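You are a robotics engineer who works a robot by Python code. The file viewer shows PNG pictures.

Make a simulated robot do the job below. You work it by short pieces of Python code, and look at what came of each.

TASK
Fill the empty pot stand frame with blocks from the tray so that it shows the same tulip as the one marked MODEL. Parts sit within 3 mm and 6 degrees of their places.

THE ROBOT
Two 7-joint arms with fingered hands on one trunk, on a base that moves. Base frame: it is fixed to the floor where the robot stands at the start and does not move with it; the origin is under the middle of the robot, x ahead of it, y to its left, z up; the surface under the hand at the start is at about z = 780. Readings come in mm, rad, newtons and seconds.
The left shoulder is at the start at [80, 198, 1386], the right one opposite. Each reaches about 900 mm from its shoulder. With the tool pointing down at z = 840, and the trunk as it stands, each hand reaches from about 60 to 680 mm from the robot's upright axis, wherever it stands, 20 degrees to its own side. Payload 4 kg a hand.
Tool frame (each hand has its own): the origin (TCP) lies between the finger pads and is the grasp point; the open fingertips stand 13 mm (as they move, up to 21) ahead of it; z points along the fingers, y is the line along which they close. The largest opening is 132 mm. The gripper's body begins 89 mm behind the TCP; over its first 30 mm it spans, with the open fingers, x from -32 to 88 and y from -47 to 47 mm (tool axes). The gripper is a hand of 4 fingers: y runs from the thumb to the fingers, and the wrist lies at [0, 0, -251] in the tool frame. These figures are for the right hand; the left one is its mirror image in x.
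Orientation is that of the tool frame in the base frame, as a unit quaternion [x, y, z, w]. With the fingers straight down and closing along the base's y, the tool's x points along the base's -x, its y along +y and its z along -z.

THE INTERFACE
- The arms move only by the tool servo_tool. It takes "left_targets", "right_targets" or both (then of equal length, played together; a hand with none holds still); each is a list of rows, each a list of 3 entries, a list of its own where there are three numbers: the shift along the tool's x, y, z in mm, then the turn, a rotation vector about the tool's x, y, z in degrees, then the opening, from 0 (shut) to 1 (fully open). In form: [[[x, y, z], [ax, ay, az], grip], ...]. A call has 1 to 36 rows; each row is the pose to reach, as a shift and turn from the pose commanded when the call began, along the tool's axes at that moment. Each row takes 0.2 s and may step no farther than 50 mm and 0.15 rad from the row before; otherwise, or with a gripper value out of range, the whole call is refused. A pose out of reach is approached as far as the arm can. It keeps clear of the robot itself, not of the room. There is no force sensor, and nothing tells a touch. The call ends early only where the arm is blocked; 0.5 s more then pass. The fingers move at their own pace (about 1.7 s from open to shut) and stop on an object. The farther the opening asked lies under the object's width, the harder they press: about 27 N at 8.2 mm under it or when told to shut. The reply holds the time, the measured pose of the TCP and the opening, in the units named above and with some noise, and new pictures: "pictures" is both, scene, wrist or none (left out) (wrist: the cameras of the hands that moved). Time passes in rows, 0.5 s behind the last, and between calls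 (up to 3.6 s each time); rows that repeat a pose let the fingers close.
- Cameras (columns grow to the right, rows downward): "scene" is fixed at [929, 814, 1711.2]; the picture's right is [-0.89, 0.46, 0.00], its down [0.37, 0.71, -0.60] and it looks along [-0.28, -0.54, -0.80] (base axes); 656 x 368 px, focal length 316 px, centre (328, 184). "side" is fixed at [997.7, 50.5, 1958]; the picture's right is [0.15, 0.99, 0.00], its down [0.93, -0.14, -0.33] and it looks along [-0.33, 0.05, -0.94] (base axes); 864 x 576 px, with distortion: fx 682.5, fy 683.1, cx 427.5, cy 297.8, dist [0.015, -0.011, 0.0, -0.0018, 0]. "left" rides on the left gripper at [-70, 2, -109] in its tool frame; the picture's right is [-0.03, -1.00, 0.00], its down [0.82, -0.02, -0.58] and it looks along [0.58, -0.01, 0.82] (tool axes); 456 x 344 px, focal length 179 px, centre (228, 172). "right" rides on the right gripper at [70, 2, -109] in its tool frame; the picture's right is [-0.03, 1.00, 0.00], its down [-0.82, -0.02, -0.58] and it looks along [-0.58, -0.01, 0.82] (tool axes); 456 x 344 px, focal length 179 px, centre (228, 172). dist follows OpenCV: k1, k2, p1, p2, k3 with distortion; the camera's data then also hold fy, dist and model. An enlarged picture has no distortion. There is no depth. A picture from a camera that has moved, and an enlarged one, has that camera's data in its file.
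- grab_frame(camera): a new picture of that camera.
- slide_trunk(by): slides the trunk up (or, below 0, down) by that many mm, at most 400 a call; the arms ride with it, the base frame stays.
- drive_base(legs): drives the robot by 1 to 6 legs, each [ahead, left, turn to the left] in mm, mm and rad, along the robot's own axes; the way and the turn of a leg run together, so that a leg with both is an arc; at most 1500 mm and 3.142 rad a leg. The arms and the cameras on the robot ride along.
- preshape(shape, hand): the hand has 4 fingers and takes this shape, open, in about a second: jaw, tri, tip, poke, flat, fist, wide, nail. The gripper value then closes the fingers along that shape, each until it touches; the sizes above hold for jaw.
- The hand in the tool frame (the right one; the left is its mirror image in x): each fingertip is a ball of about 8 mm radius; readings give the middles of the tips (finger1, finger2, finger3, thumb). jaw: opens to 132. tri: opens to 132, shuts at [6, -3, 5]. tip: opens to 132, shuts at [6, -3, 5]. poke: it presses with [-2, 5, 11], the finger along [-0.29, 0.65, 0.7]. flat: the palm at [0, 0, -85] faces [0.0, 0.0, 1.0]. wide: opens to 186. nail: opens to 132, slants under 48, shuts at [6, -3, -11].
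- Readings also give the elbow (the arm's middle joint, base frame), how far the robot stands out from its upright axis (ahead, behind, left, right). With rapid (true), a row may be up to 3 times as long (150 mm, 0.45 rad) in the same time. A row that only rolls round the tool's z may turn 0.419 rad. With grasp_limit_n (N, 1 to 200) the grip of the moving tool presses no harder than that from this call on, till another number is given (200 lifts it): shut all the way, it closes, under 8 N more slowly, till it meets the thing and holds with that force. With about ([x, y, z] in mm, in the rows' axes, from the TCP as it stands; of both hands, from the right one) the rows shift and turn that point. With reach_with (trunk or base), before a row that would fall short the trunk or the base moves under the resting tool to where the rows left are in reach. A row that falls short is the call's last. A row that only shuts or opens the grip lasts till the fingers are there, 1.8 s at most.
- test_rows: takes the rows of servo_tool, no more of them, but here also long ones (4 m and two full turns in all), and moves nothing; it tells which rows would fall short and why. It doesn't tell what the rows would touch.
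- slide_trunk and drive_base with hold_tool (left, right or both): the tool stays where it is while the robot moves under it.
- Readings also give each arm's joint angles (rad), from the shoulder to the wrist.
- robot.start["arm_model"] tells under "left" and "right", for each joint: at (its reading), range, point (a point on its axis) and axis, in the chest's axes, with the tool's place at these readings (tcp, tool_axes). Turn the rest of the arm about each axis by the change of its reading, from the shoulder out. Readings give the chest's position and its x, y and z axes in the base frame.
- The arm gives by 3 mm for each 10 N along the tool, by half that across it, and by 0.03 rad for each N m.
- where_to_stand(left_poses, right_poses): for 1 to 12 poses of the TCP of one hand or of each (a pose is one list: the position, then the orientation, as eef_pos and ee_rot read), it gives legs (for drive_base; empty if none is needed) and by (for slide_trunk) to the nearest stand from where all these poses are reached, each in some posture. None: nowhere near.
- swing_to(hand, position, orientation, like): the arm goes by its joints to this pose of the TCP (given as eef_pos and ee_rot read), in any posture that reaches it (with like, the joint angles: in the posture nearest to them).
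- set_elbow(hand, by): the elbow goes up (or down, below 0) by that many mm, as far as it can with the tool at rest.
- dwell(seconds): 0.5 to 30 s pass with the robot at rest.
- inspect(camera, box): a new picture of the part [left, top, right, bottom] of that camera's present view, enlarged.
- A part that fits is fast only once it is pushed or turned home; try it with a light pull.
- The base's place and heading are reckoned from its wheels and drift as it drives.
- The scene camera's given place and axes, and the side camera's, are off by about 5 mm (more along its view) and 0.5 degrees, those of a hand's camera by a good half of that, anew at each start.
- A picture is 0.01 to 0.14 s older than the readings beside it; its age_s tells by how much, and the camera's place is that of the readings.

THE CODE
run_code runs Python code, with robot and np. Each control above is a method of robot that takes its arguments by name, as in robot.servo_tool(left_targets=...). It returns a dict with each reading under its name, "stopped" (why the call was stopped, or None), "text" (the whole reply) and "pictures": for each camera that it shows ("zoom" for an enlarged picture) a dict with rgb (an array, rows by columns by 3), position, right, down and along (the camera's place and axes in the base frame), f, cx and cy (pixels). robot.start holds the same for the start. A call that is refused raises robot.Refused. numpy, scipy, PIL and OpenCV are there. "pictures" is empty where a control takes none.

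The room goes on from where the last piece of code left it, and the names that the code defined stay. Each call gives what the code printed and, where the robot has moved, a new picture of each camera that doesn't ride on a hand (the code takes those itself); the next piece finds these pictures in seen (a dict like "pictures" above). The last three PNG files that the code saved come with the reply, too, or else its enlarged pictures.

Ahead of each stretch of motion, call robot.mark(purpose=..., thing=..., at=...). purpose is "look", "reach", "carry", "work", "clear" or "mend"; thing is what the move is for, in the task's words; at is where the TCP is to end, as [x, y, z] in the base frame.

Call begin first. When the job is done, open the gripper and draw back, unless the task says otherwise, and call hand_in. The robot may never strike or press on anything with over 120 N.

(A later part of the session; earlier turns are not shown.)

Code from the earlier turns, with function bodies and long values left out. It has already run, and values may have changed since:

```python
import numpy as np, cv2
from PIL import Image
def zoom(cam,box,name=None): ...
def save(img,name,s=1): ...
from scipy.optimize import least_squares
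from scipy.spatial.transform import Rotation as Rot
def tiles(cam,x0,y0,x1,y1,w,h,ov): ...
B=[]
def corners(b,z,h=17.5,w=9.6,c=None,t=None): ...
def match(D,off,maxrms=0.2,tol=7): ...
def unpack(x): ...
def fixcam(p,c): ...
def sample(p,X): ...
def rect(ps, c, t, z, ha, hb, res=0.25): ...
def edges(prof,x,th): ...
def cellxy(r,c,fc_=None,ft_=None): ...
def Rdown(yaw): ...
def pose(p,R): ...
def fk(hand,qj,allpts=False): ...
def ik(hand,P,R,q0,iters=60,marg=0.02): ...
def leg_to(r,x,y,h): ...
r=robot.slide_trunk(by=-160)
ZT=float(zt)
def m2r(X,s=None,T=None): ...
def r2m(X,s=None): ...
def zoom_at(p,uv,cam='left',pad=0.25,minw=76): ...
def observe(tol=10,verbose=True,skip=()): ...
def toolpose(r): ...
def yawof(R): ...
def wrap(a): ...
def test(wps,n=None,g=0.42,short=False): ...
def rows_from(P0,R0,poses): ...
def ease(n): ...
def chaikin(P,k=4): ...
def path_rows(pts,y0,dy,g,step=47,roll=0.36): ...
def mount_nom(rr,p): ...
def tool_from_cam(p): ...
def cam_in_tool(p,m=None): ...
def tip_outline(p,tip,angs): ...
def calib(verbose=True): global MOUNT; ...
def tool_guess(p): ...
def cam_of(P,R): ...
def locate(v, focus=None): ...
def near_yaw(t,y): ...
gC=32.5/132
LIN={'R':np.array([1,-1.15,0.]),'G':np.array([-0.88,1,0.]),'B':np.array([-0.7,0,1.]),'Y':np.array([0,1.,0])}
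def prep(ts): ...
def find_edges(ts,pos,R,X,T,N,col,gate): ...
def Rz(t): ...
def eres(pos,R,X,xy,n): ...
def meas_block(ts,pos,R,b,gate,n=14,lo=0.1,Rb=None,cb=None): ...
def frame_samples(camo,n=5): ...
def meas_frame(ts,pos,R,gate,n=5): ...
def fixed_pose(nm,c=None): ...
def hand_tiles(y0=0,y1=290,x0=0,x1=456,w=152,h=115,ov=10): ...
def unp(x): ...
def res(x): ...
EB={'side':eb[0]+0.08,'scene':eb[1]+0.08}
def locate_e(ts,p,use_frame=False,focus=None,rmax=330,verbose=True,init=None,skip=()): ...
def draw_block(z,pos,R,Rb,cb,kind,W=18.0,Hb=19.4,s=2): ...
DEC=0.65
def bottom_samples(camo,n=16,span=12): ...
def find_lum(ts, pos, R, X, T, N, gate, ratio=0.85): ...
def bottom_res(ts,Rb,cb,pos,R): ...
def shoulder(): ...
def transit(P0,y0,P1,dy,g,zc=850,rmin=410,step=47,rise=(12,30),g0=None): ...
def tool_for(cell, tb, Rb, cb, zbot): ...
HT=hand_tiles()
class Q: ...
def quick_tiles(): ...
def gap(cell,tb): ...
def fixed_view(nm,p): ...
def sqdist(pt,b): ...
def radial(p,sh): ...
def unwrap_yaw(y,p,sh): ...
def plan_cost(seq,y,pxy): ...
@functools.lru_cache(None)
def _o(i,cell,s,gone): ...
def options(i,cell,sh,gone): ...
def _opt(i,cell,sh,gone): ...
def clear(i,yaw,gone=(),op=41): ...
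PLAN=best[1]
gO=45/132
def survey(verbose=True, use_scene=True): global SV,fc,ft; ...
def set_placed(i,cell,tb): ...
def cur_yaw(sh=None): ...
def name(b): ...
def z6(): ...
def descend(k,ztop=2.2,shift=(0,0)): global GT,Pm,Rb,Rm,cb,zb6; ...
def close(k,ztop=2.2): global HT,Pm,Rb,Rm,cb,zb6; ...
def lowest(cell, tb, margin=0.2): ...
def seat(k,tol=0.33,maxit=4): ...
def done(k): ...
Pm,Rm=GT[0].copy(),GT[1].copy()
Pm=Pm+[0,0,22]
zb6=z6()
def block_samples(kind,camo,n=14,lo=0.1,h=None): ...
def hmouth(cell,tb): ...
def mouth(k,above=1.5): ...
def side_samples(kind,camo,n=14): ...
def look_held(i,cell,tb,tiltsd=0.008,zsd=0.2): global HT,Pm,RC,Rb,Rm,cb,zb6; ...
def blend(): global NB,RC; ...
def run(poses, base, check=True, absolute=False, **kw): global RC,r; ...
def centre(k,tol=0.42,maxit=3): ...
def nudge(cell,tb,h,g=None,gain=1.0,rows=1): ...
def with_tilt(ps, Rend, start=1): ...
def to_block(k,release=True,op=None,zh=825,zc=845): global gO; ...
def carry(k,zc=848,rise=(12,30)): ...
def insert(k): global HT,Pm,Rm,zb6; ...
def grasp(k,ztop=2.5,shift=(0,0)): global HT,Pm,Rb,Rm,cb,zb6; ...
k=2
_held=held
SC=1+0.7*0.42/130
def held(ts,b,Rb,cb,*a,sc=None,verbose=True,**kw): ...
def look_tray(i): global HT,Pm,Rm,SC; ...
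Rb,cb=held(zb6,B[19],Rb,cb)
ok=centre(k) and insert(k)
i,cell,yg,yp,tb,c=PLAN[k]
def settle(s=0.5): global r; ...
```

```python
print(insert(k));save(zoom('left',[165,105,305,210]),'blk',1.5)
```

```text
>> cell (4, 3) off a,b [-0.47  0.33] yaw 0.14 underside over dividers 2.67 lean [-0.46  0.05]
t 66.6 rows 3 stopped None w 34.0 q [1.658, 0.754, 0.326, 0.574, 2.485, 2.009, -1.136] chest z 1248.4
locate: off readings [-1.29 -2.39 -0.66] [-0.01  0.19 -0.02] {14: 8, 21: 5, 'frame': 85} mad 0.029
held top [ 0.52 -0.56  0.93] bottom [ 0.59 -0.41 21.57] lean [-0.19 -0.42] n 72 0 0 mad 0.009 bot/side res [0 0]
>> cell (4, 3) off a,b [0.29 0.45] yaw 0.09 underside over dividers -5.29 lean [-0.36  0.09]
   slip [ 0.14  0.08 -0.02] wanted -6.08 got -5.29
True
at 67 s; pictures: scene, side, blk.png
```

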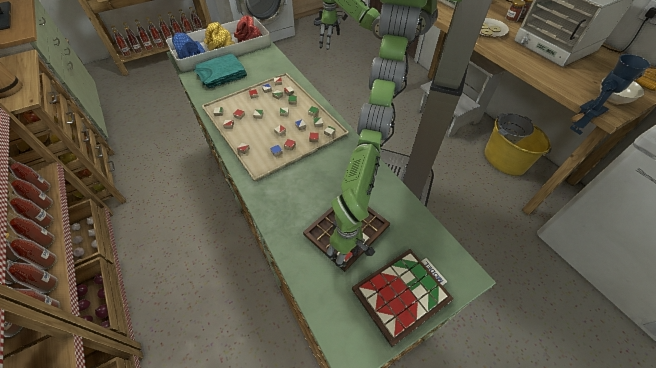

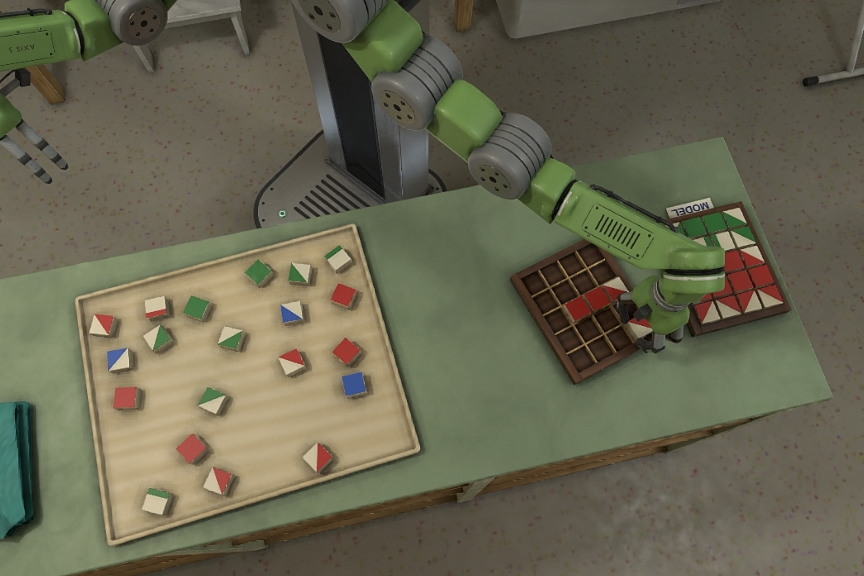

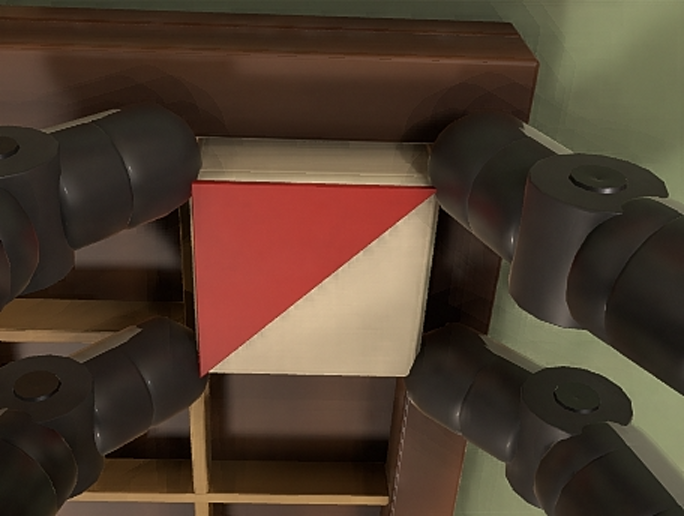

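```python
def fetch(k,ztop=3.1,**kw):
    done(k-1);to_block(k,**kw);survey(False)
    if not grasp(k,ztop): print('GRIP?');return False
    carry(k);mouth(k);return True
k=3;fetch(k)
save(zoom('left',[165,105,305,210]),'blk',1.5);save(SV['side'][1],'sv')
```

```text
t 67.8 rows 1 stopped None w 43.4 q [1.658, 0.752, 0.326, 0.576, 2.485, 2.007, -1.136] chest z 1248.4
t 72.2 rows 17 stopped None w 46.3 q [0.393, -0.199, 1.105, 1.019, 2.169, 2.484, -1.806] chest z 1248.3
locate: off readings [-0.29 -1.97 -0.38] [ 0.08 -0.08 -0.13] {2: 42, 3: 56, 4: 42, 8: 6, 10: 12, 11: 10, 12: 56, 16: 42, 17: 34} mad 0.169
   actual minus commanded turn [ 0.22 -0.06 -0.12]
   block 10 in tool [ 0.44 -1.23 18.93] yaw off 0.12 tool lean [0.06 0.22]
   its own fit differs by [1.06 1.16 0.58] [-0.26  0.17 -1.85]
frame moved [ 0.01 -0.05] 0.01 n 168
  placed 19 (4, 3) off [0.26 0.01] yaw -0.15 height -0.19 tilt [-0.18  1.01] [42, 42]
t 74.4 rows 5 stopped None w 33.7 q [0.389, -0.183, 1.04, 1.037, 2.215, 2.424, -1.758] chest z 1248.3
held top [2.13 0.02 2.16] bottom [ 2.21  0.09 22.8 ] lean [-0.24 -0.2 ] n 72 16 0 mad 0.012 bot/side res [0. 0.]
GRIP?
at 74 s; pictures: scene, side, blk.png, sv.png
```

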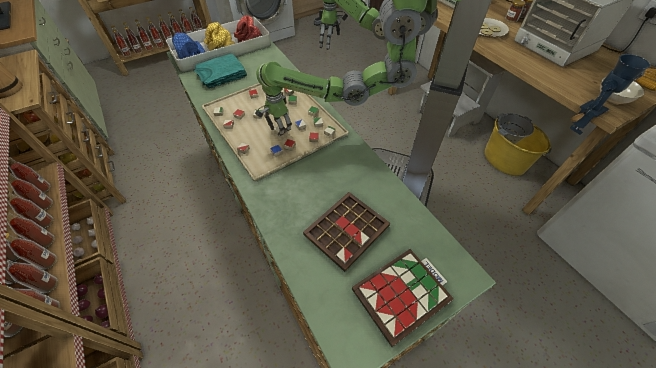

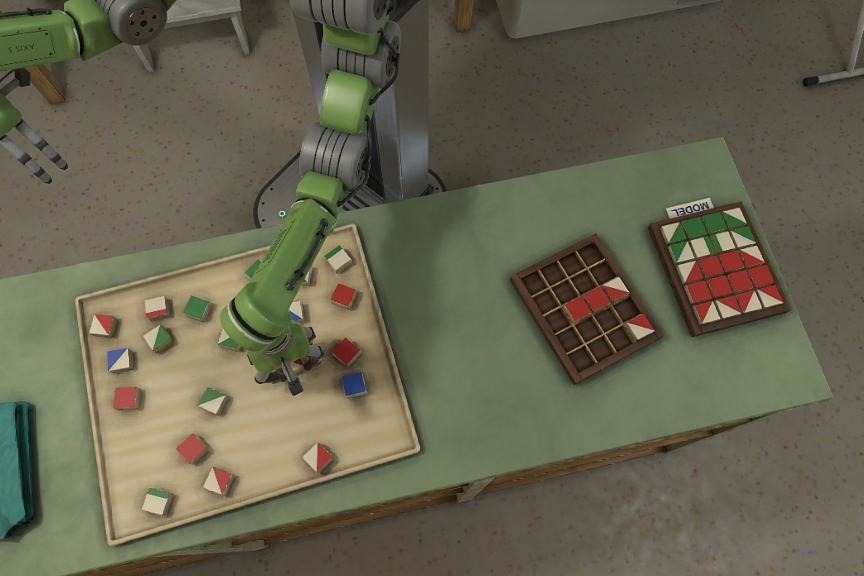

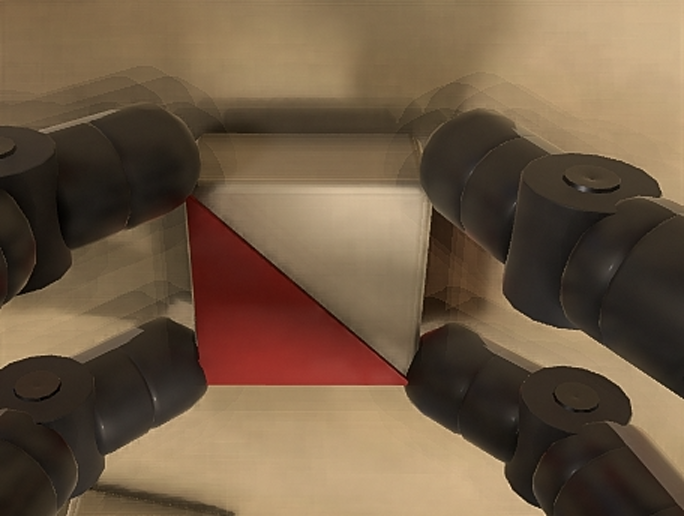

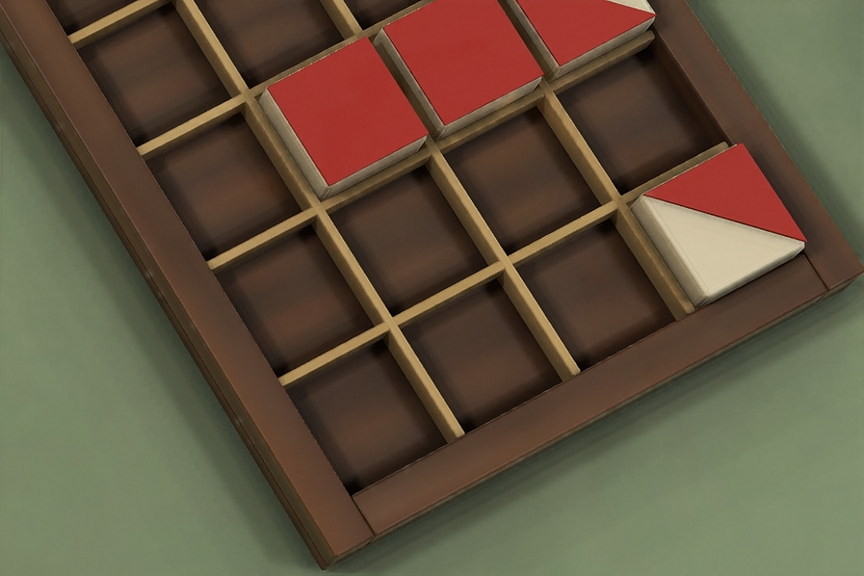

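```python
def survey_tray():
    pos,R=fixed_pose('side');ts=prep(tiles('side',80,235,420,530,144,96,30))
    for i in range(24):
        b=B[i]
        if b['where']!='tray': continue
        x0=np.r_[b['c'],b['t']];x=x0.copy()
        for gate in (3.5,1.5,0.7):
            X,N,xy,nn=meas_block(ts,pos,R,b,gate,Rb=Rz(x[2]),cb=np.r_[x[:2],ZT])
            if len(X)<28: x=x0;break
            X=X*[1,1,0.335/DEC]+(EB['side']-0.045)*N
            x=least_squares(lambda x:eres(pos,R,X@Rz(x[2]).T+[x[0],x[1],ZT],xy,nn)/0.15,x,loss='cauchy',f_scale=gate*3,x_scale=[1,1,.05]).x
        if np.linalg.norm(x[:2]-x0[:2])>0.25 or abs(x[2]-x0[2])>0.006:
            print('   tray block',i,'moved',x[:2]-x0[:2],round(np.degrees(x[2]-x0[2]),2));b['c']=x[:2];b['t']=x[2]
SC=1.001;Rb,cb=held(zb6,B[10],Rb,cb)
carry(k);mouth(k);survey_tray()
save(zoom('left',[165,105,305,210]),'blk',1.5)
```

```text
held top [2.12 0.01 2.15] bottom [ 2.2   0.13 22.79] lean [-0.23 -0.32] n 72 16 0 mad 0.011 bot/side res [0. 0.]
t 78.1 rows 16 stopped None w 33.6 q [1.595, 0.625, 0.482, 0.651, 2.377, 2.182, -1.203] chest z 1247.3
locate: off readings [-0.57 -2.46 -0.52] [-0.12  0.04  0.09] {14: 6, 15: 24, 19: 42, 21: 42, 'frame': 75} mad 0.034
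   actual minus commanded turn [-0.13  0.19  0.1 ]
held top [2.28 0.02 2.03] bottom [ 2.5   0.04 22.67] lean [-0.61 -0.05] n 72 16 0 mad 0.017 bot/side res [-0.  0.]
>> cell (4, 2) off a,b [-1.88 -0.22] yaw -0.16 underside over dividers 16.51 lean [-0.04  0.44]
   lowest -2.72 going to 4.1
t 80.2 rows 4 stopped None w 35.7 q [1.592, 0.644, 0.435, 0.646, 2.41, 2.126, -1.168] chest z 1247.3
locate: off readings [-1.23 -0.98 -1.46] [0.02 0.04 0.03] {14: 5, 15: 24, 19: 42, 21: 42, 'frame': 79} mad 0.042
   actual minus commanded turn [ 0.11  0.07 -0.03]
held top [2.35 0.08 2.12] bottom [ 2.44  0.1  22.76] lean [-0.23 -0.06] n 72 16 0 mad 0.023 bot/side res [-0.  0.]
>> cell (4, 2) off a,b [ 1.11 -1.08] yaw -0.35 underside over dividers 3.41 lean [-0.22 -0.12]
   tray block 0 moved [-0.3  -0.22] 0.04
   tray block 1 moved [-0.35 -0.19] -0.05
   tray block 2 moved [-0.73 -0.13] 0.07
   tray block 3 moved [-0.54 -0.28] 0.07
   tray block 4 moved [-0.74 -0.11] 0.09
   tray block 5 moved [-0.69 -0.21] 0.09
   tray block 6 moved [-0.7  -0.29] 0.1
   tray block 7 moved [-0.13 -0.26] 0.12
   tray block 8 moved [-0.34 -0.21] 0.08
   tray block 11 moved [-0.56 -0.15] 0.1
   tray block 12 moved [-0.72 -0.1 ] 0.09
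   tray block 16 moved [-0.33  0.12] 0.02
   tray block 17 moved [-0.73 -0.02] -0.05
   tray block 18 moved [-0.38  0.11] 0.07
   tray block 20 moved [-0.66  0.08] 0.09
   tray block 22 moved [-0.29  0.18] -0.02
   tray block 23 moved [-0.43  0.1 ] 0.15
at 80 s; pictures: scene, side, blk.png
```

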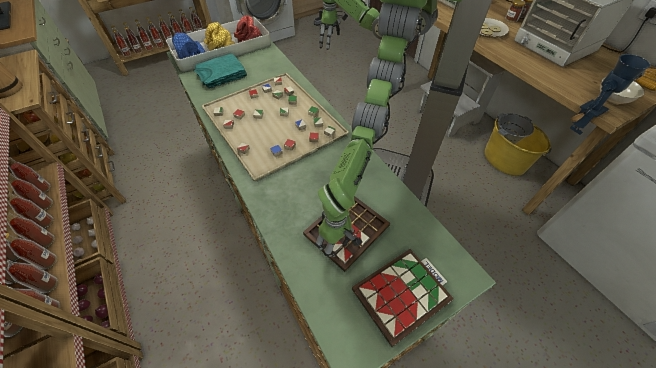

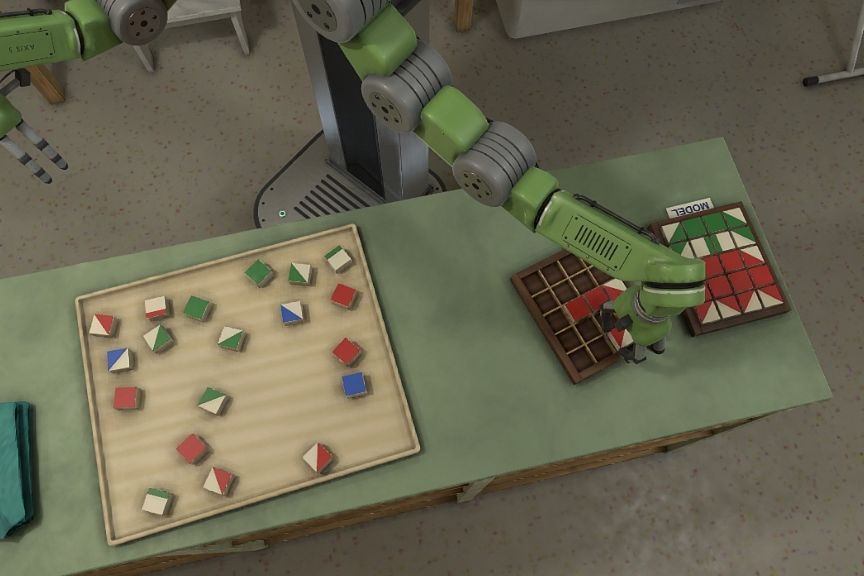

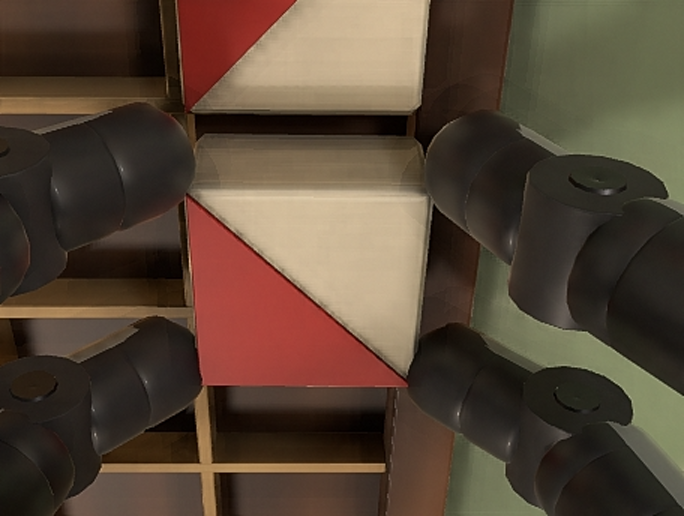

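```python
def carry(k,zc=848,rise=(12,30)):
    i,cell,yg,yp,tb,c=PLAN[k];b=B[i]
    Pt,Rt=tool_for(cell,tb,Rb,cb,813);y0=cur_yaw();y1=yp+wrap(yawof(Rt)-yp)
    robot.mark(purpose='carry',thing=name(b)+' to its cell in the pot stand frame',at=[float(a) for a in m2r([*Pt[:2],815])])
    ps=with_tilt(transit(Pm,y0,Pt,y1-y0,gC,zc=zc,rise=rise),Rt)
    run(ps+[ps[-1]],(Pm,Rm),absolute=True);look_held(i,cell,tb,0.02,0.5)
def centre(k,tol=0.6,maxit=3):
    i,cell,yg,yp,tb,c=PLAN[k];hm=hmouth(cell,tb);e,ey,h=gap(cell,tb)
    for it in range(maxit+1):
        if np.abs(e).max()+18*abs(ey)<tol and h<hm+2.6: return True
        if it==maxit: break
        ps=nudge(cell,tb,max(min(h,hm+1.0),hm+0.6),gain=0.85);run(ps+ps,(Pm,Rm));e,ey,h=look_held(i,cell,tb)
    print('NOT CENTRED');return False
ok=centre(k) and insert(k);print(ok)
save(zoom('left',[165,105,305,210]),'blk',1.5)
```

```text
>> cell (4, 2) off a,b [ 1.11 -1.08] yaw -0.35 underside over dividers 3.41 lean [-0.22 -0.12]
t 81.1 rows 2 stopped None w 34.7 q [1.593, 0.639, 0.438, 0.649, 2.407, 2.129, -1.164] chest z 1247.3
locate: off readings [ 0.29 -2.56 -0.93] [-0.05 -0.01  0.06] {14: 6, 15: 23, 19: 42, 21: 42, 'frame': 80} mad 0.038
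   actual minus commanded turn [0.12 0.15 0.14]
held top [ 2.57 -0.03  2.1 ] bottom [ 2.7   0.02 22.74] lean [-0.36 -0.14] n 72 16 0 mad 0.014 bot/side res [0. 0.]
>> cell (4, 2) off a,b [-0.37 -0.28] yaw 0.14 underside over dividers 3.4 lean [-0.06 -0.04]
>> cell (4, 2) off a,b [-0.37 -0.28] yaw 0.14 underside over dividers 3.4 lean [-0.06 -0.04]
t 81.9 rows 2 stopped None w 34.9 q [1.593, 0.649, 0.415, 0.644, 2.421, 2.103, -1.148] chest z 1247.3
locate: off readings [-0.91 -3.13  0.31] [-0.07  0.11 -0.12] {14: 5, 15: 21, 19: 42, 21: 42, 'frame': 79} mad 0.041
held top [2.58 0.01 2.11] bottom [ 2.73  0.08 22.75] lean [-0.42 -0.21] n 72 0 0 mad 0.013 bot/side res [0 0]
>> cell (4, 2) off a,b [-0.14 -0.25] yaw 0.13 underside over dividers -3.02 lean [-0.01 -0.04]
   slip [0.01 0.04 0.01] wanted -2.72 got -3.02
True
at 82 s; pictures: scene, side, blk.png
```

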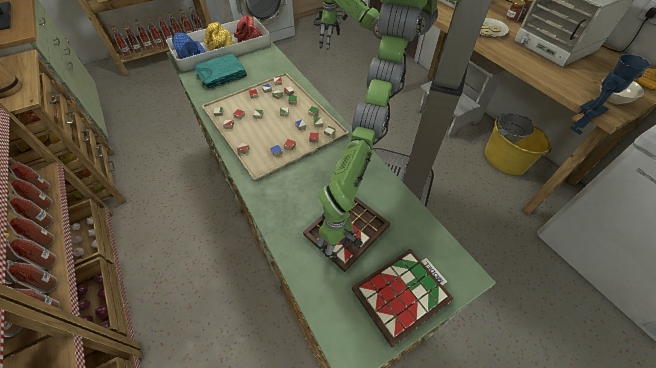

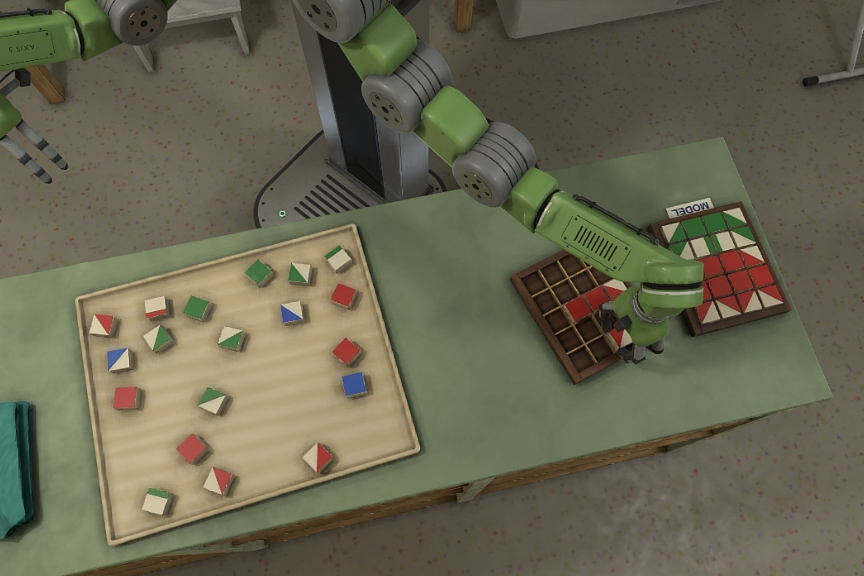

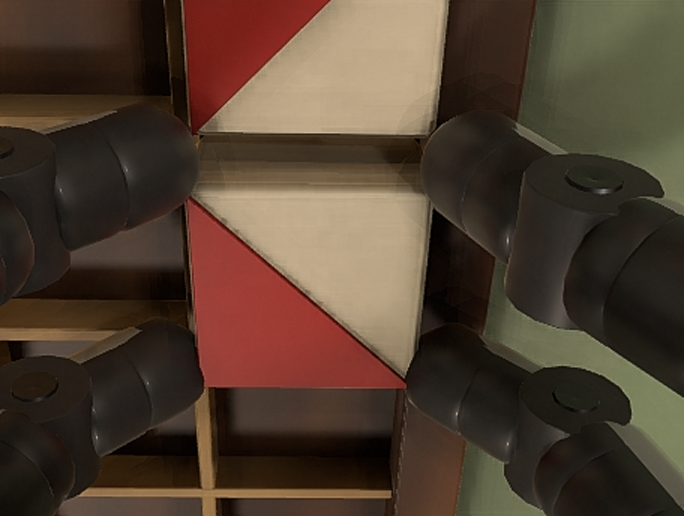

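```python
def refresh(k):
    # keep the planned headings true to the blocks as last mapped
    i,cell,yg,yp,tb,c=PLAN[k];PLAN[k]=(i,cell,near_yaw(B[i]['t'],yg),yp,tb,c)
_tb=to_block
def to_block(k,**kw): refresh(k);_tb(k,**kw)
def descend(k,ztop=3.2,shift=(0,0)):
    global Pm,Rm,Rb,cb,zb6
    i,cell_,yg,yp,tb_,c=PLAN[k];b=B[i];Rg=Rz(wrap(yg-yawof(Rm)))@Rm;G=np.r_[b['c'],b['z']]-Rg@np.array([-shift[0],-shift[1],ztop])
    run([(np.r_[G[:2],Pm[2]+(G[2]-Pm[2])*u],Rg,gO) for u in (0.3,0.8,1.0)],(Pm,Rm))
    zb6=z6();Rb,cb=held(zb6,b,Rg.T@Rz(b['t']),np.array([-shift[0],-shift[1],ztop]),tiltsd=0.003)
    Rm=Rz(b['t'])@Rb.T;Pm=np.r_[b['c'],b['z']]-Rm@cb
def close(k,ztop=3.2):
    global Pm,Rm,Rb,cb,zb6
    i=PLAN[k][0];b=B[i];e=cb-[0,0,ztop];ps=[];G=Pm.copy()
    if abs(e[0])>0.9 or abs(e[1])>1.2 or abs(e[2])>0.5: G=Pm+Rm@e;ps=[(G,Rm,gO)]
    run(ps+[(G,Rm,gC)],(Pm,Rm));b['where']='hand';Pm=G
    zb6=z6();Rb,cb=held(zb6,b,Rb,np.array([0,0,ztop-0.8]))
    return abs(cb[0])<2.3 and abs(cb[1])<1.5 and 0.3<cb[2]<3.6 and np.degrees(np.linalg.norm(Rb[:2,2]))<3
k=4;done(k-1);to_block(k,op=43);survey(False);descend(k,3.4);ok=close(k,3.4);print(ok)
save(zoom('left',[165,105,305,210]),'blk',1.5);save(SV['side'][1],'sv')
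```

```text
t 83.2 rows 1 stopped None w 45.0 q [1.593, 0.648, 0.419, 0.646, 2.421, 2.105, -1.148] chest z 1247.3
t 86.9 rows 16 stopped None w 42.1 q [0.567, 0.579, 0.517, 0.651, 2.382, 2.169, -1.407] chest z 1247.6
locate: off readings [-2.32  0.36 -0.09] [-0.01  0.34  0.09] {12: 18, 16: 41, 17: 18, 20: 42} mad 0.045
   actual minus commanded turn [0.11 0.27 0.1 ]
   block 20 in tool [ 0.45 -2.44 20.41] yaw off -0.1 tool lean [-0.27  0.11]
   its own fit differs by [ 0.05 -0.01  0.1 ] [-0.39  0.06  0.19]
frame moved [ 0.01 -0.06] 0.01 n 161
  placed 10 (4, 2) off [0.12 0.17] yaw -0.95 height -0.2 tilt [-0.53  1.08] [42, 42]
t 87.8 rows 3 stopped None w 42.1 q [0.564, 0.595, 0.464, 0.648, 2.421, 2.107, -1.367] chest z 1247.6
held top [0.41 1.   4.67] bottom [ 0.4   0.91 25.31] lean [0.02 0.24] n 72 16 0 mad 0.019 bot/side res [0.05 0.  ]
t 88.9 rows 2 stopped None w 33.3 q [0.564, 0.59, 0.466, 0.653, 2.421, 2.105, -1.365] chest z 1247.6
held top [-0.56  0.18  1.84] bottom [-0.53  0.21 22.48] lean [-0.08 -0.09] n 72 16 0 mad 0.01 bot/side res [0. 0.]
True
at 89 s; pictures: scene, side, blk.png, sv.png
```

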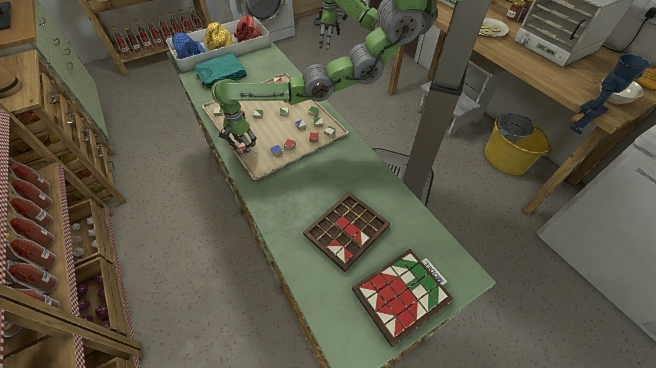

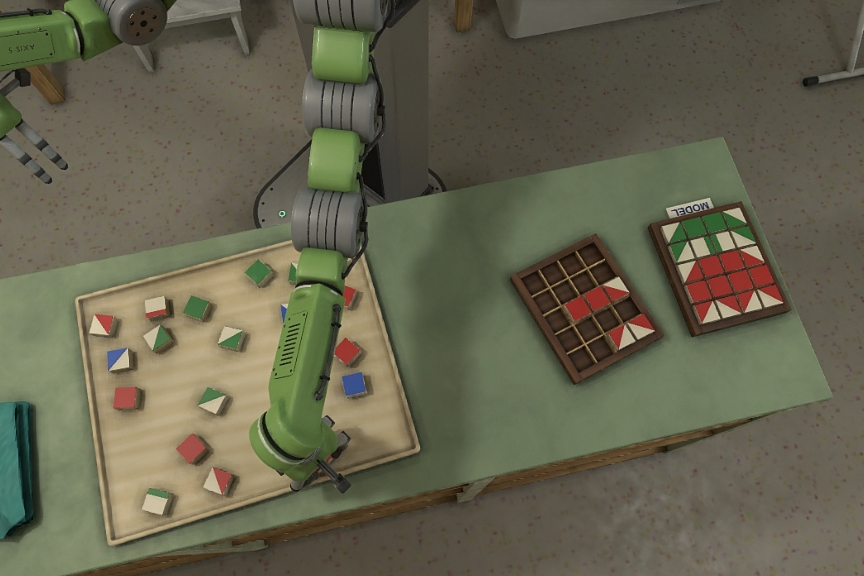

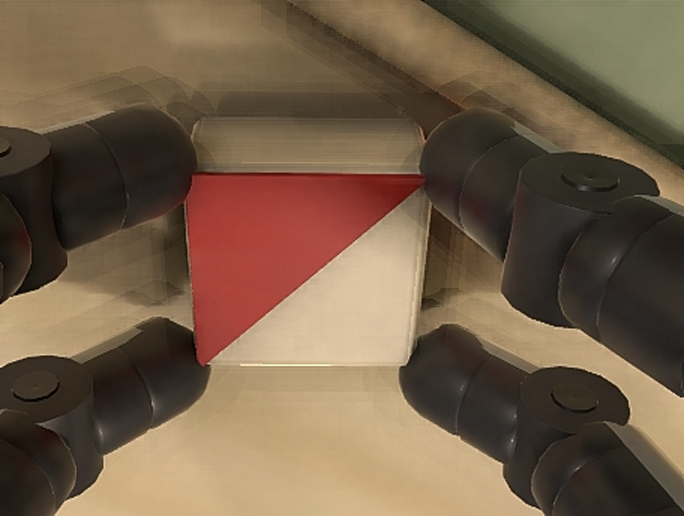

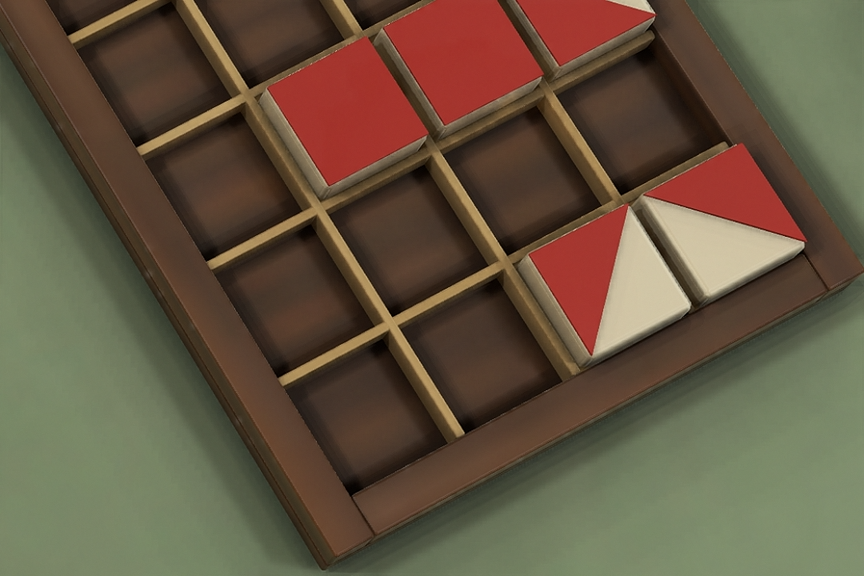

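```python
carry(k);mouth(k);ok=centre(k) and insert(k);print(ok)
save(zoom('left',[165,105,305,210]),'blk',1.5)
```

```text
t 92.3 rows 16 stopped None w 33.3 q [1.524, 0.541, 0.532, 0.719, 2.342, 2.239, -1.157] chest z 1246.6
locate: off readings [-1.14 -1.87 -0.71] [-0.25  0.11 -0.28] {10: 42, 14: 28, 15: 56, 19: 22, 21: 36, 'frame': 77} mad 0.043
   actual minus commanded turn [ 0.01  0.02 -0.11]
held top [-0.84  0.23  2.31] bottom [-0.81  0.2  22.95] lean [-0.08  0.07] n 72 16 0 mad 0.018 bot/side res [0. 0.]
>> cell (4, 1) off a,b [-0.01 -0.98] yaw -0.49 underside over dividers 14.25 lean [-0.14 -0.01]
   lowest -4.84 going to 4.1
t 93.2 rows 4 stopped None w 33.3 q [1.524, 0.546, 0.504, 0.723, 2.361, 2.203, -1.127] chest z 1246.6
locate: off readings [ 0.46 -1.49 -0.22] [ 0.01  0.14 -0.07] {10: 42, 14: 27, 15: 56, 19: 22, 21: 34, 'frame': 72} mad 0.047
   actual minus commanded turn [0.27 0.05 0.12]
held top [-0.82  0.24  2.36] bottom [-0.79  0.2  23.  ] lean [-0.07  0.1 ] n 72 16 0 mad 0.013 bot/side res [0. 0.]
>> cell (4, 1) off a,b [-0.23  0.44] yaw 0.24 underside over dividers 4.0 lean [-0.24 -0.28]
>> cell (4, 1) off a,b [-0.23  0.44] yaw 0.24 underside over dividers 4.0 lean [-0.24 -0.28]
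>> cell (4, 1) off a,b [-0.23  0.44] yaw 0.24 underside over dividers 4.0 lean [-0.24 -0.28]
t 94.3 rows 3 stopped None w 33.3 q [1.522, 0.553, 0.478, 0.721, 2.382, 2.169, -1.107] chest z 1246.6
locate: off readings [-0.42 -1.55 -0.91] [-0.1   0.12  0.07] {10: 42, 14: 25, 15: 56, 19: 20, 21: 32, 'frame': 69} mad 0.045
held top [-0.74  0.25  2.51] bottom [-0.73  0.21 23.15] lean [-0.03  0.11] n 72 0 0 mad 0.009 bot/side res [0 0]
>> cell (4, 1) off a,b [0.47 0.26] yaw 0.2 underside over dividers -5.11 lean [-0.25 -0.26]
   slip [0.08 0.01 0.15] wanted -4.81 got -5.11
True
at 94 s; pictures: scene, side, blk.png
```

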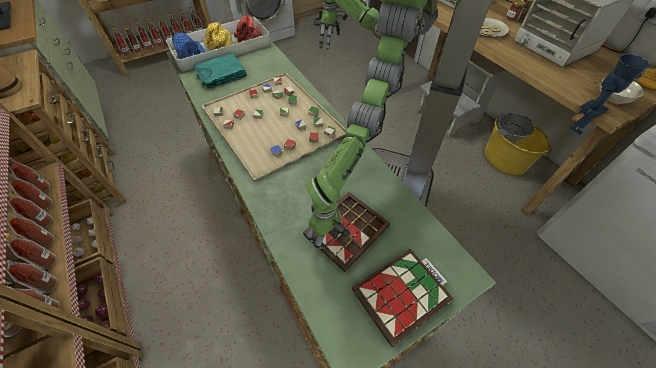

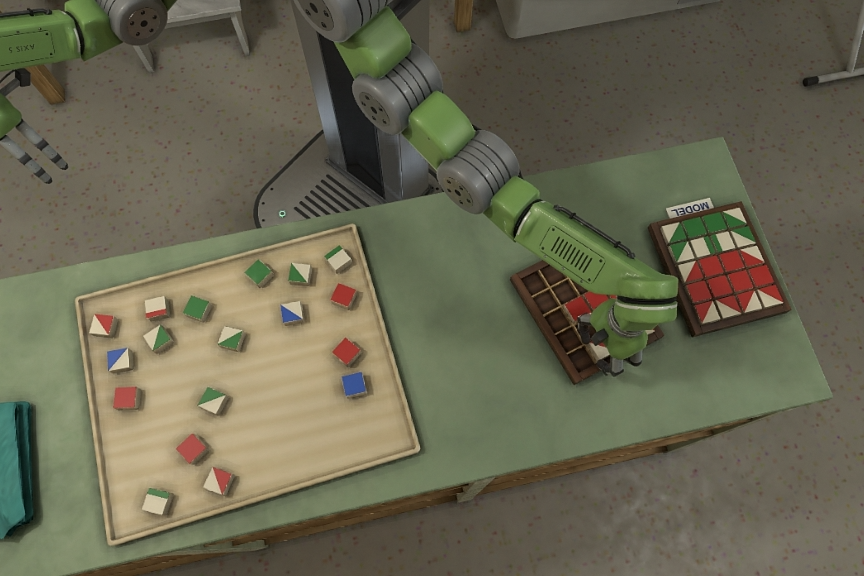

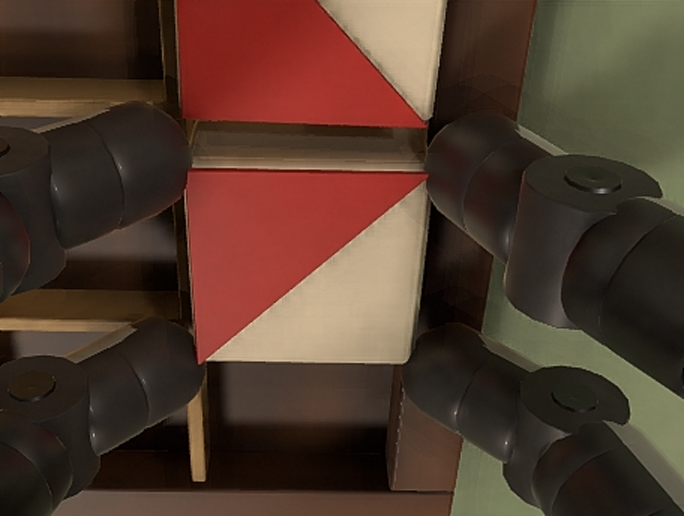

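```python
k=5;done(k-1);to_block(k,op=43);survey(False);ok=grasp(k,3.8);print(ok,r['left_fingertips'])
save(zoom('left',[165,105,305,210]),'blk',1.5);save(SV['side'][1],'sv')
```

```text
t 95.5 rows 1 stopped None w 45.0 q [1.522, 0.552, 0.478, 0.723, 2.382, 2.171, -1.107] chest z 1246.6
t 101.1 rows 23 stopped None w 42.4 q [-0.251, 0.583, 0.522, 0.635, 2.388, 2.159, -1.491] chest z 1248.0
locate: off readings [-1.13 -0.05 -0.95] [ 0.08  0.28 -0.01] {1: 47, 7: 42, 8: 42, 9: 42} mad 0.048
   actual minus commanded turn [0.18 0.16 0.21]
   block 7 in tool [-1.32 -1.49 19.41] yaw off -0.21 tool lean [-0.16  0.17]
   its own fit differs by [1.4  0.35 3.48] [ 1.07  4.96 -0.9 ]
frame moved [ 0.   -0.05] 0.02 n 154
  placed 20 (4, 1) off [-0.08 -0.55] yaw 0.16 height -0.1 tilt [-0.71  0.85] [42, 42]
t 103.1 rows 5 stopped None w 33.0 q [-0.253, 0.606, 0.466, 0.628, 2.423, 2.093, -1.456] chest z 1248.0
held top [2.   0.66 3.16] bottom [ 2.05  0.57 23.8 ] lean [-0.14  0.24] n 72 16 0 mad 0.014 bot/side res [0. 0.]
True [[-17.8, 23.7, 4.9], [17.5, 24.2, 5.4], [17.7, -22.8, 5.3], [-18.8, -23.2, 5.1]]
at 103 s; pictures: scene, side, blk.png, sv.png
```

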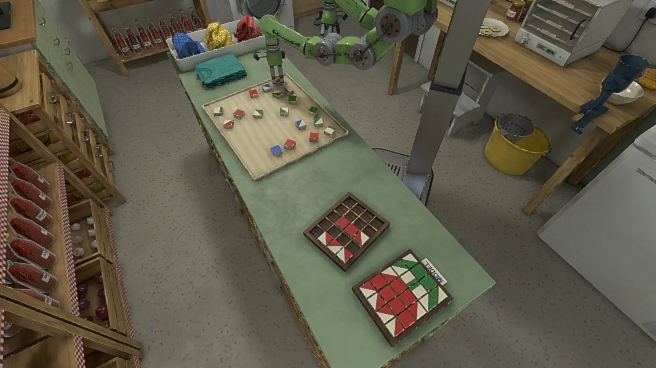

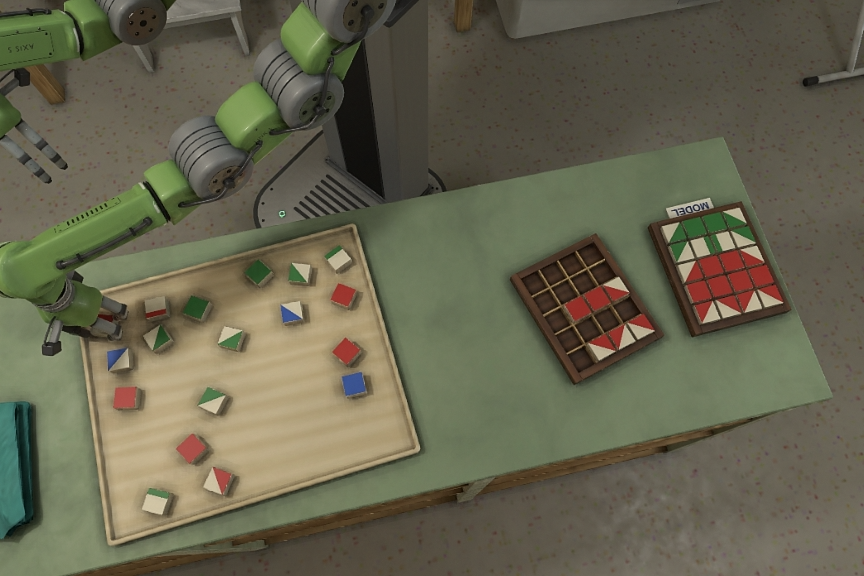

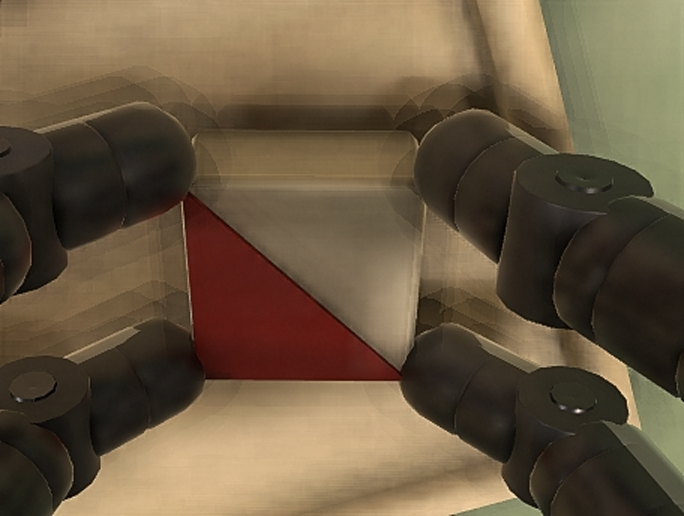

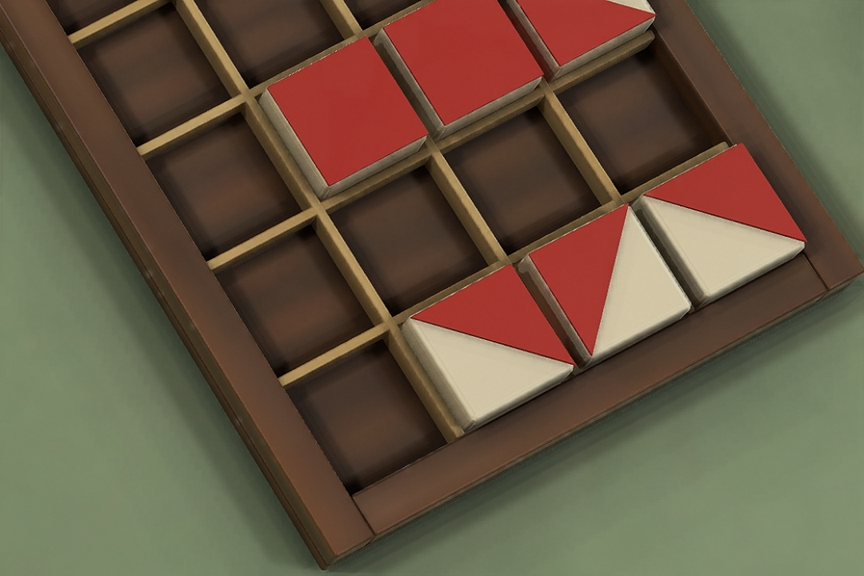

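```python
SC=1.001;i,cell,yg,yp,tb,c=PLAN[k]
def lift(k):
    global Pm,Rb,cb,zb6
    i,cell,yg,yp,tb,c=PLAN[k];c0=cb.copy()
    robot.mark(purpose='carry',thing=name(B[i])+' to its cell in the pot stand frame',at=[float(a) for a in m2r([*cellxy(*cell),815])])
    run([(Pm+[0,0,10],Rm,gC),(Pm+[0,0,28],Rm,gC)],(Pm,Rm));Pm=Pm+[0,0,28]
    zb6=z6();Rb,cb=held(zb6,B[i],Rb,cb);print('   creep',cb-c0)
Rb,cb=held(zb6,B[i],Rb,cb);lift(k);save(zb6[0],'blk',1.5)
```

```text
held top [2.   0.67 3.18] bottom [ 2.07  0.55 23.82] lean [-0.2   0.33] n 72 16 0 mad 0.011 bot/side res [0. 0.]
t 104.0 rows 2 stopped None w 32.7 q [-0.253, 0.588, 0.543, 0.63, 2.365, 2.189, -1.513] chest z 1248.0
held top [2.31 0.69 4.13] bottom [ 2.21  0.52 24.77] lean [0.29 0.46] n 72 0 0 mad 0.017 bot/side res [0 0]
   creep [0.31 0.02 0.96]
at 104 s; pictures: scene, side, blk.png
```

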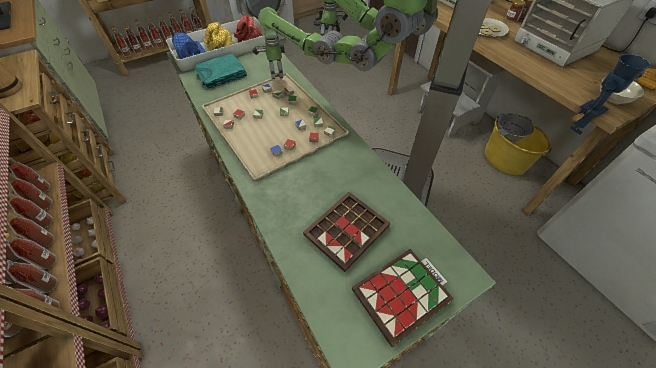

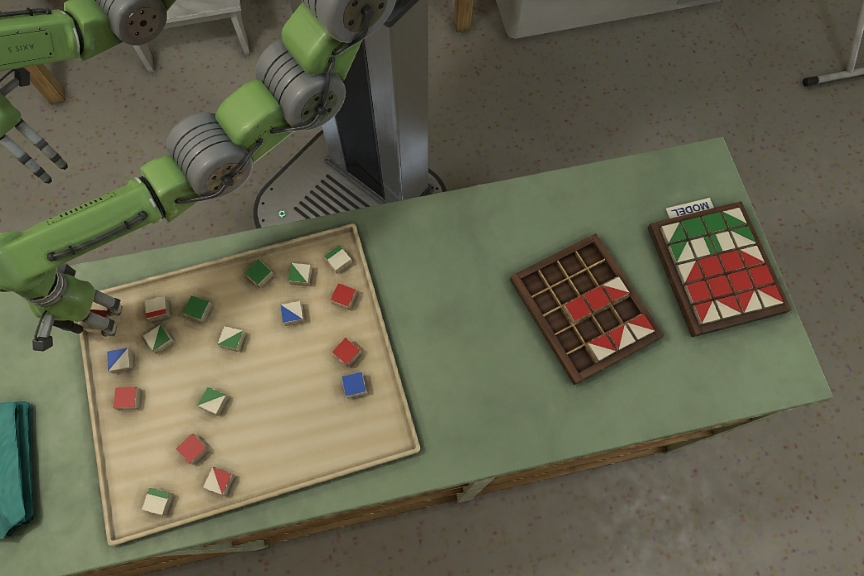

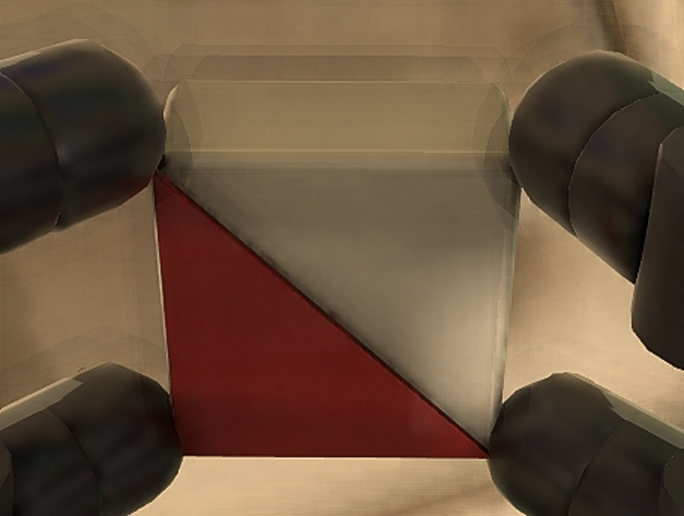

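```python
import glob
fs=sorted(glob.glob('*_zoom.png'),key=lambda s:int(s.split('_')[0]))[-3:];print(fs)
A=[np.array(Image.open(f).convert('RGB')) for f in fs]
zz=dict(zb6[0]);zz.pop('lin');zz['rgb']=A[0];prep([zz])
for nm,z in (('before',[zz]),('after',zb6)):
    held(z,B[i],Rb,cb,bottom=False,tiltsd=0.05,zsd=3)
    L=z[0]['f32']@LIN['R'];W_=z[0]['f32']@LIN['W']
    col=L[:,150:200].mean(1);row=L[230:270].mean(0);bt=np.abs(np.gradient(W_[30:80,180:280].mean(1)))
    print(nm,'far edge',np.argmin(np.gradient(col)[250:])+250,'left edge',np.argmax(np.gradient(row)[:200]),'diag',np.argmax(np.gradient(col)[:250]),'lower edge',np.argsort(-bt)[:3]+30)
save(np.hstack([A[0],zb6[0]['rgb']]),'cmp',1.6)
```

```text
[]
Traceback (most recent call last):
  File "code65", line 5, in <module>
    zz=dict(zb6[0]);zz.pop('lin');zz['rgb']=A[0];prep([zz])
                                            ~^^^
IndexError: list index out of range
at 104 s; pictures: none, as the robot has not moved
```

```python
find_lum.__defaults__=(0.93,)
Rx,cx=held(zb6,B[i],Rb,cb,tiltsd=0.03,zsd=3)
find_lum.__defaults__=(0.85,)
Ry,cy=held(zb6,B[i],Rb,np.array([2,0.67,3.18]),tiltsd=0.01,zsd=0.05,bottom=False)
pos,R=cam_of(np.zeros(3),np.eye(3));save(np.hstack([draw_block(zb6[0],pos,R,Rx,cx,'diag',Hb=19.3),draw_block(zb6[0],pos,R,Ry,cy,'diag',Hb=19.3)]),'cmp')
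```

```text
held top [2.16 0.63 3.78] bottom [ 1.86  0.48 24.42] lean [0.82 0.43] n 72 10 0 mad 0.013 bot/side res [-0.01  0.  ]
held top [1.7  0.57 3.08] bottom [ 1.32  0.38 23.71] lean [1.04 0.5 ] n 72 0 0 mad 0.037 bot/side res [0 0]
at 104 s; pictures: cmp.png
```

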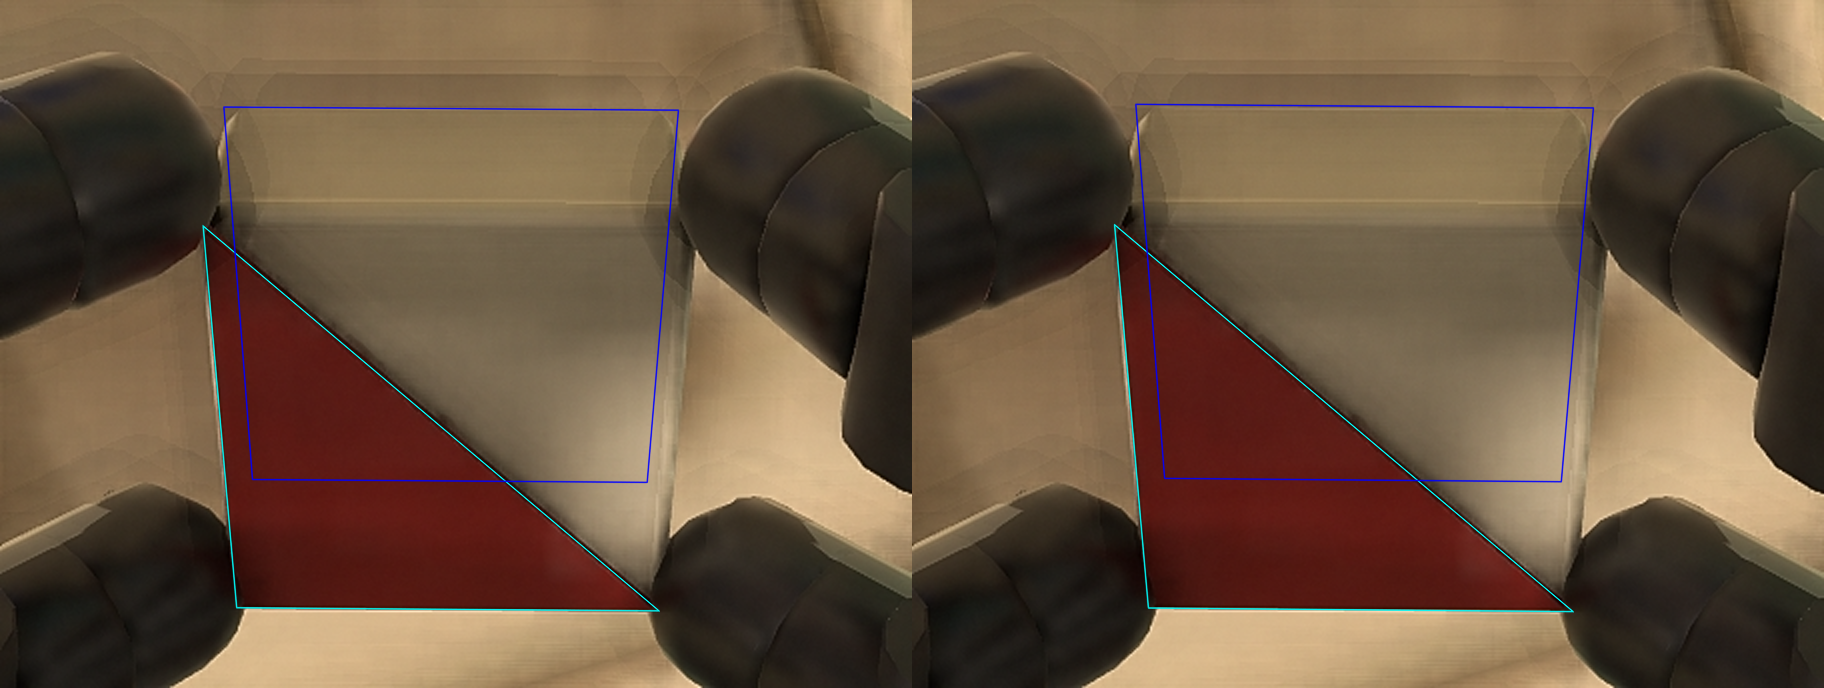

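```python
Rb,cb=Rx,cx;zprev=zb6;settle(1.5);zb6=z6()
find_lum.__defaults__=(0.93,);Rx,cx=held(zb6,B[i],Rb,cb,tiltsd=0.03,zsd=3);find_lum.__defaults__=(0.85,)
print(cx-cb,r['left_width'],r['left_fingertips']);save(np.hstack([zprev[0]['rgb'],zb6[0]['rgb']]),'cmp',1.5)
```

```text
t 105.5 q [-0.253, 0.593, 0.541, 0.627, 2.367, 2.189, -1.513]
held top [2.4  0.58 3.61] bottom [ 2.42  0.55 24.25] lean [-0.06  0.09] n 72 12 0 mad 0.015 bot/side res [0. 0.]
[ 0.24 -0.05 -0.17] 33.3 [[-17.8, 25.0, 5.2], [17.7, 24.5, 4.6], [17.7, -22.8, 5.3], [-18.8, -23.2, 5.1]]
at 105 s; pictures: scene, side, cmp.png
```

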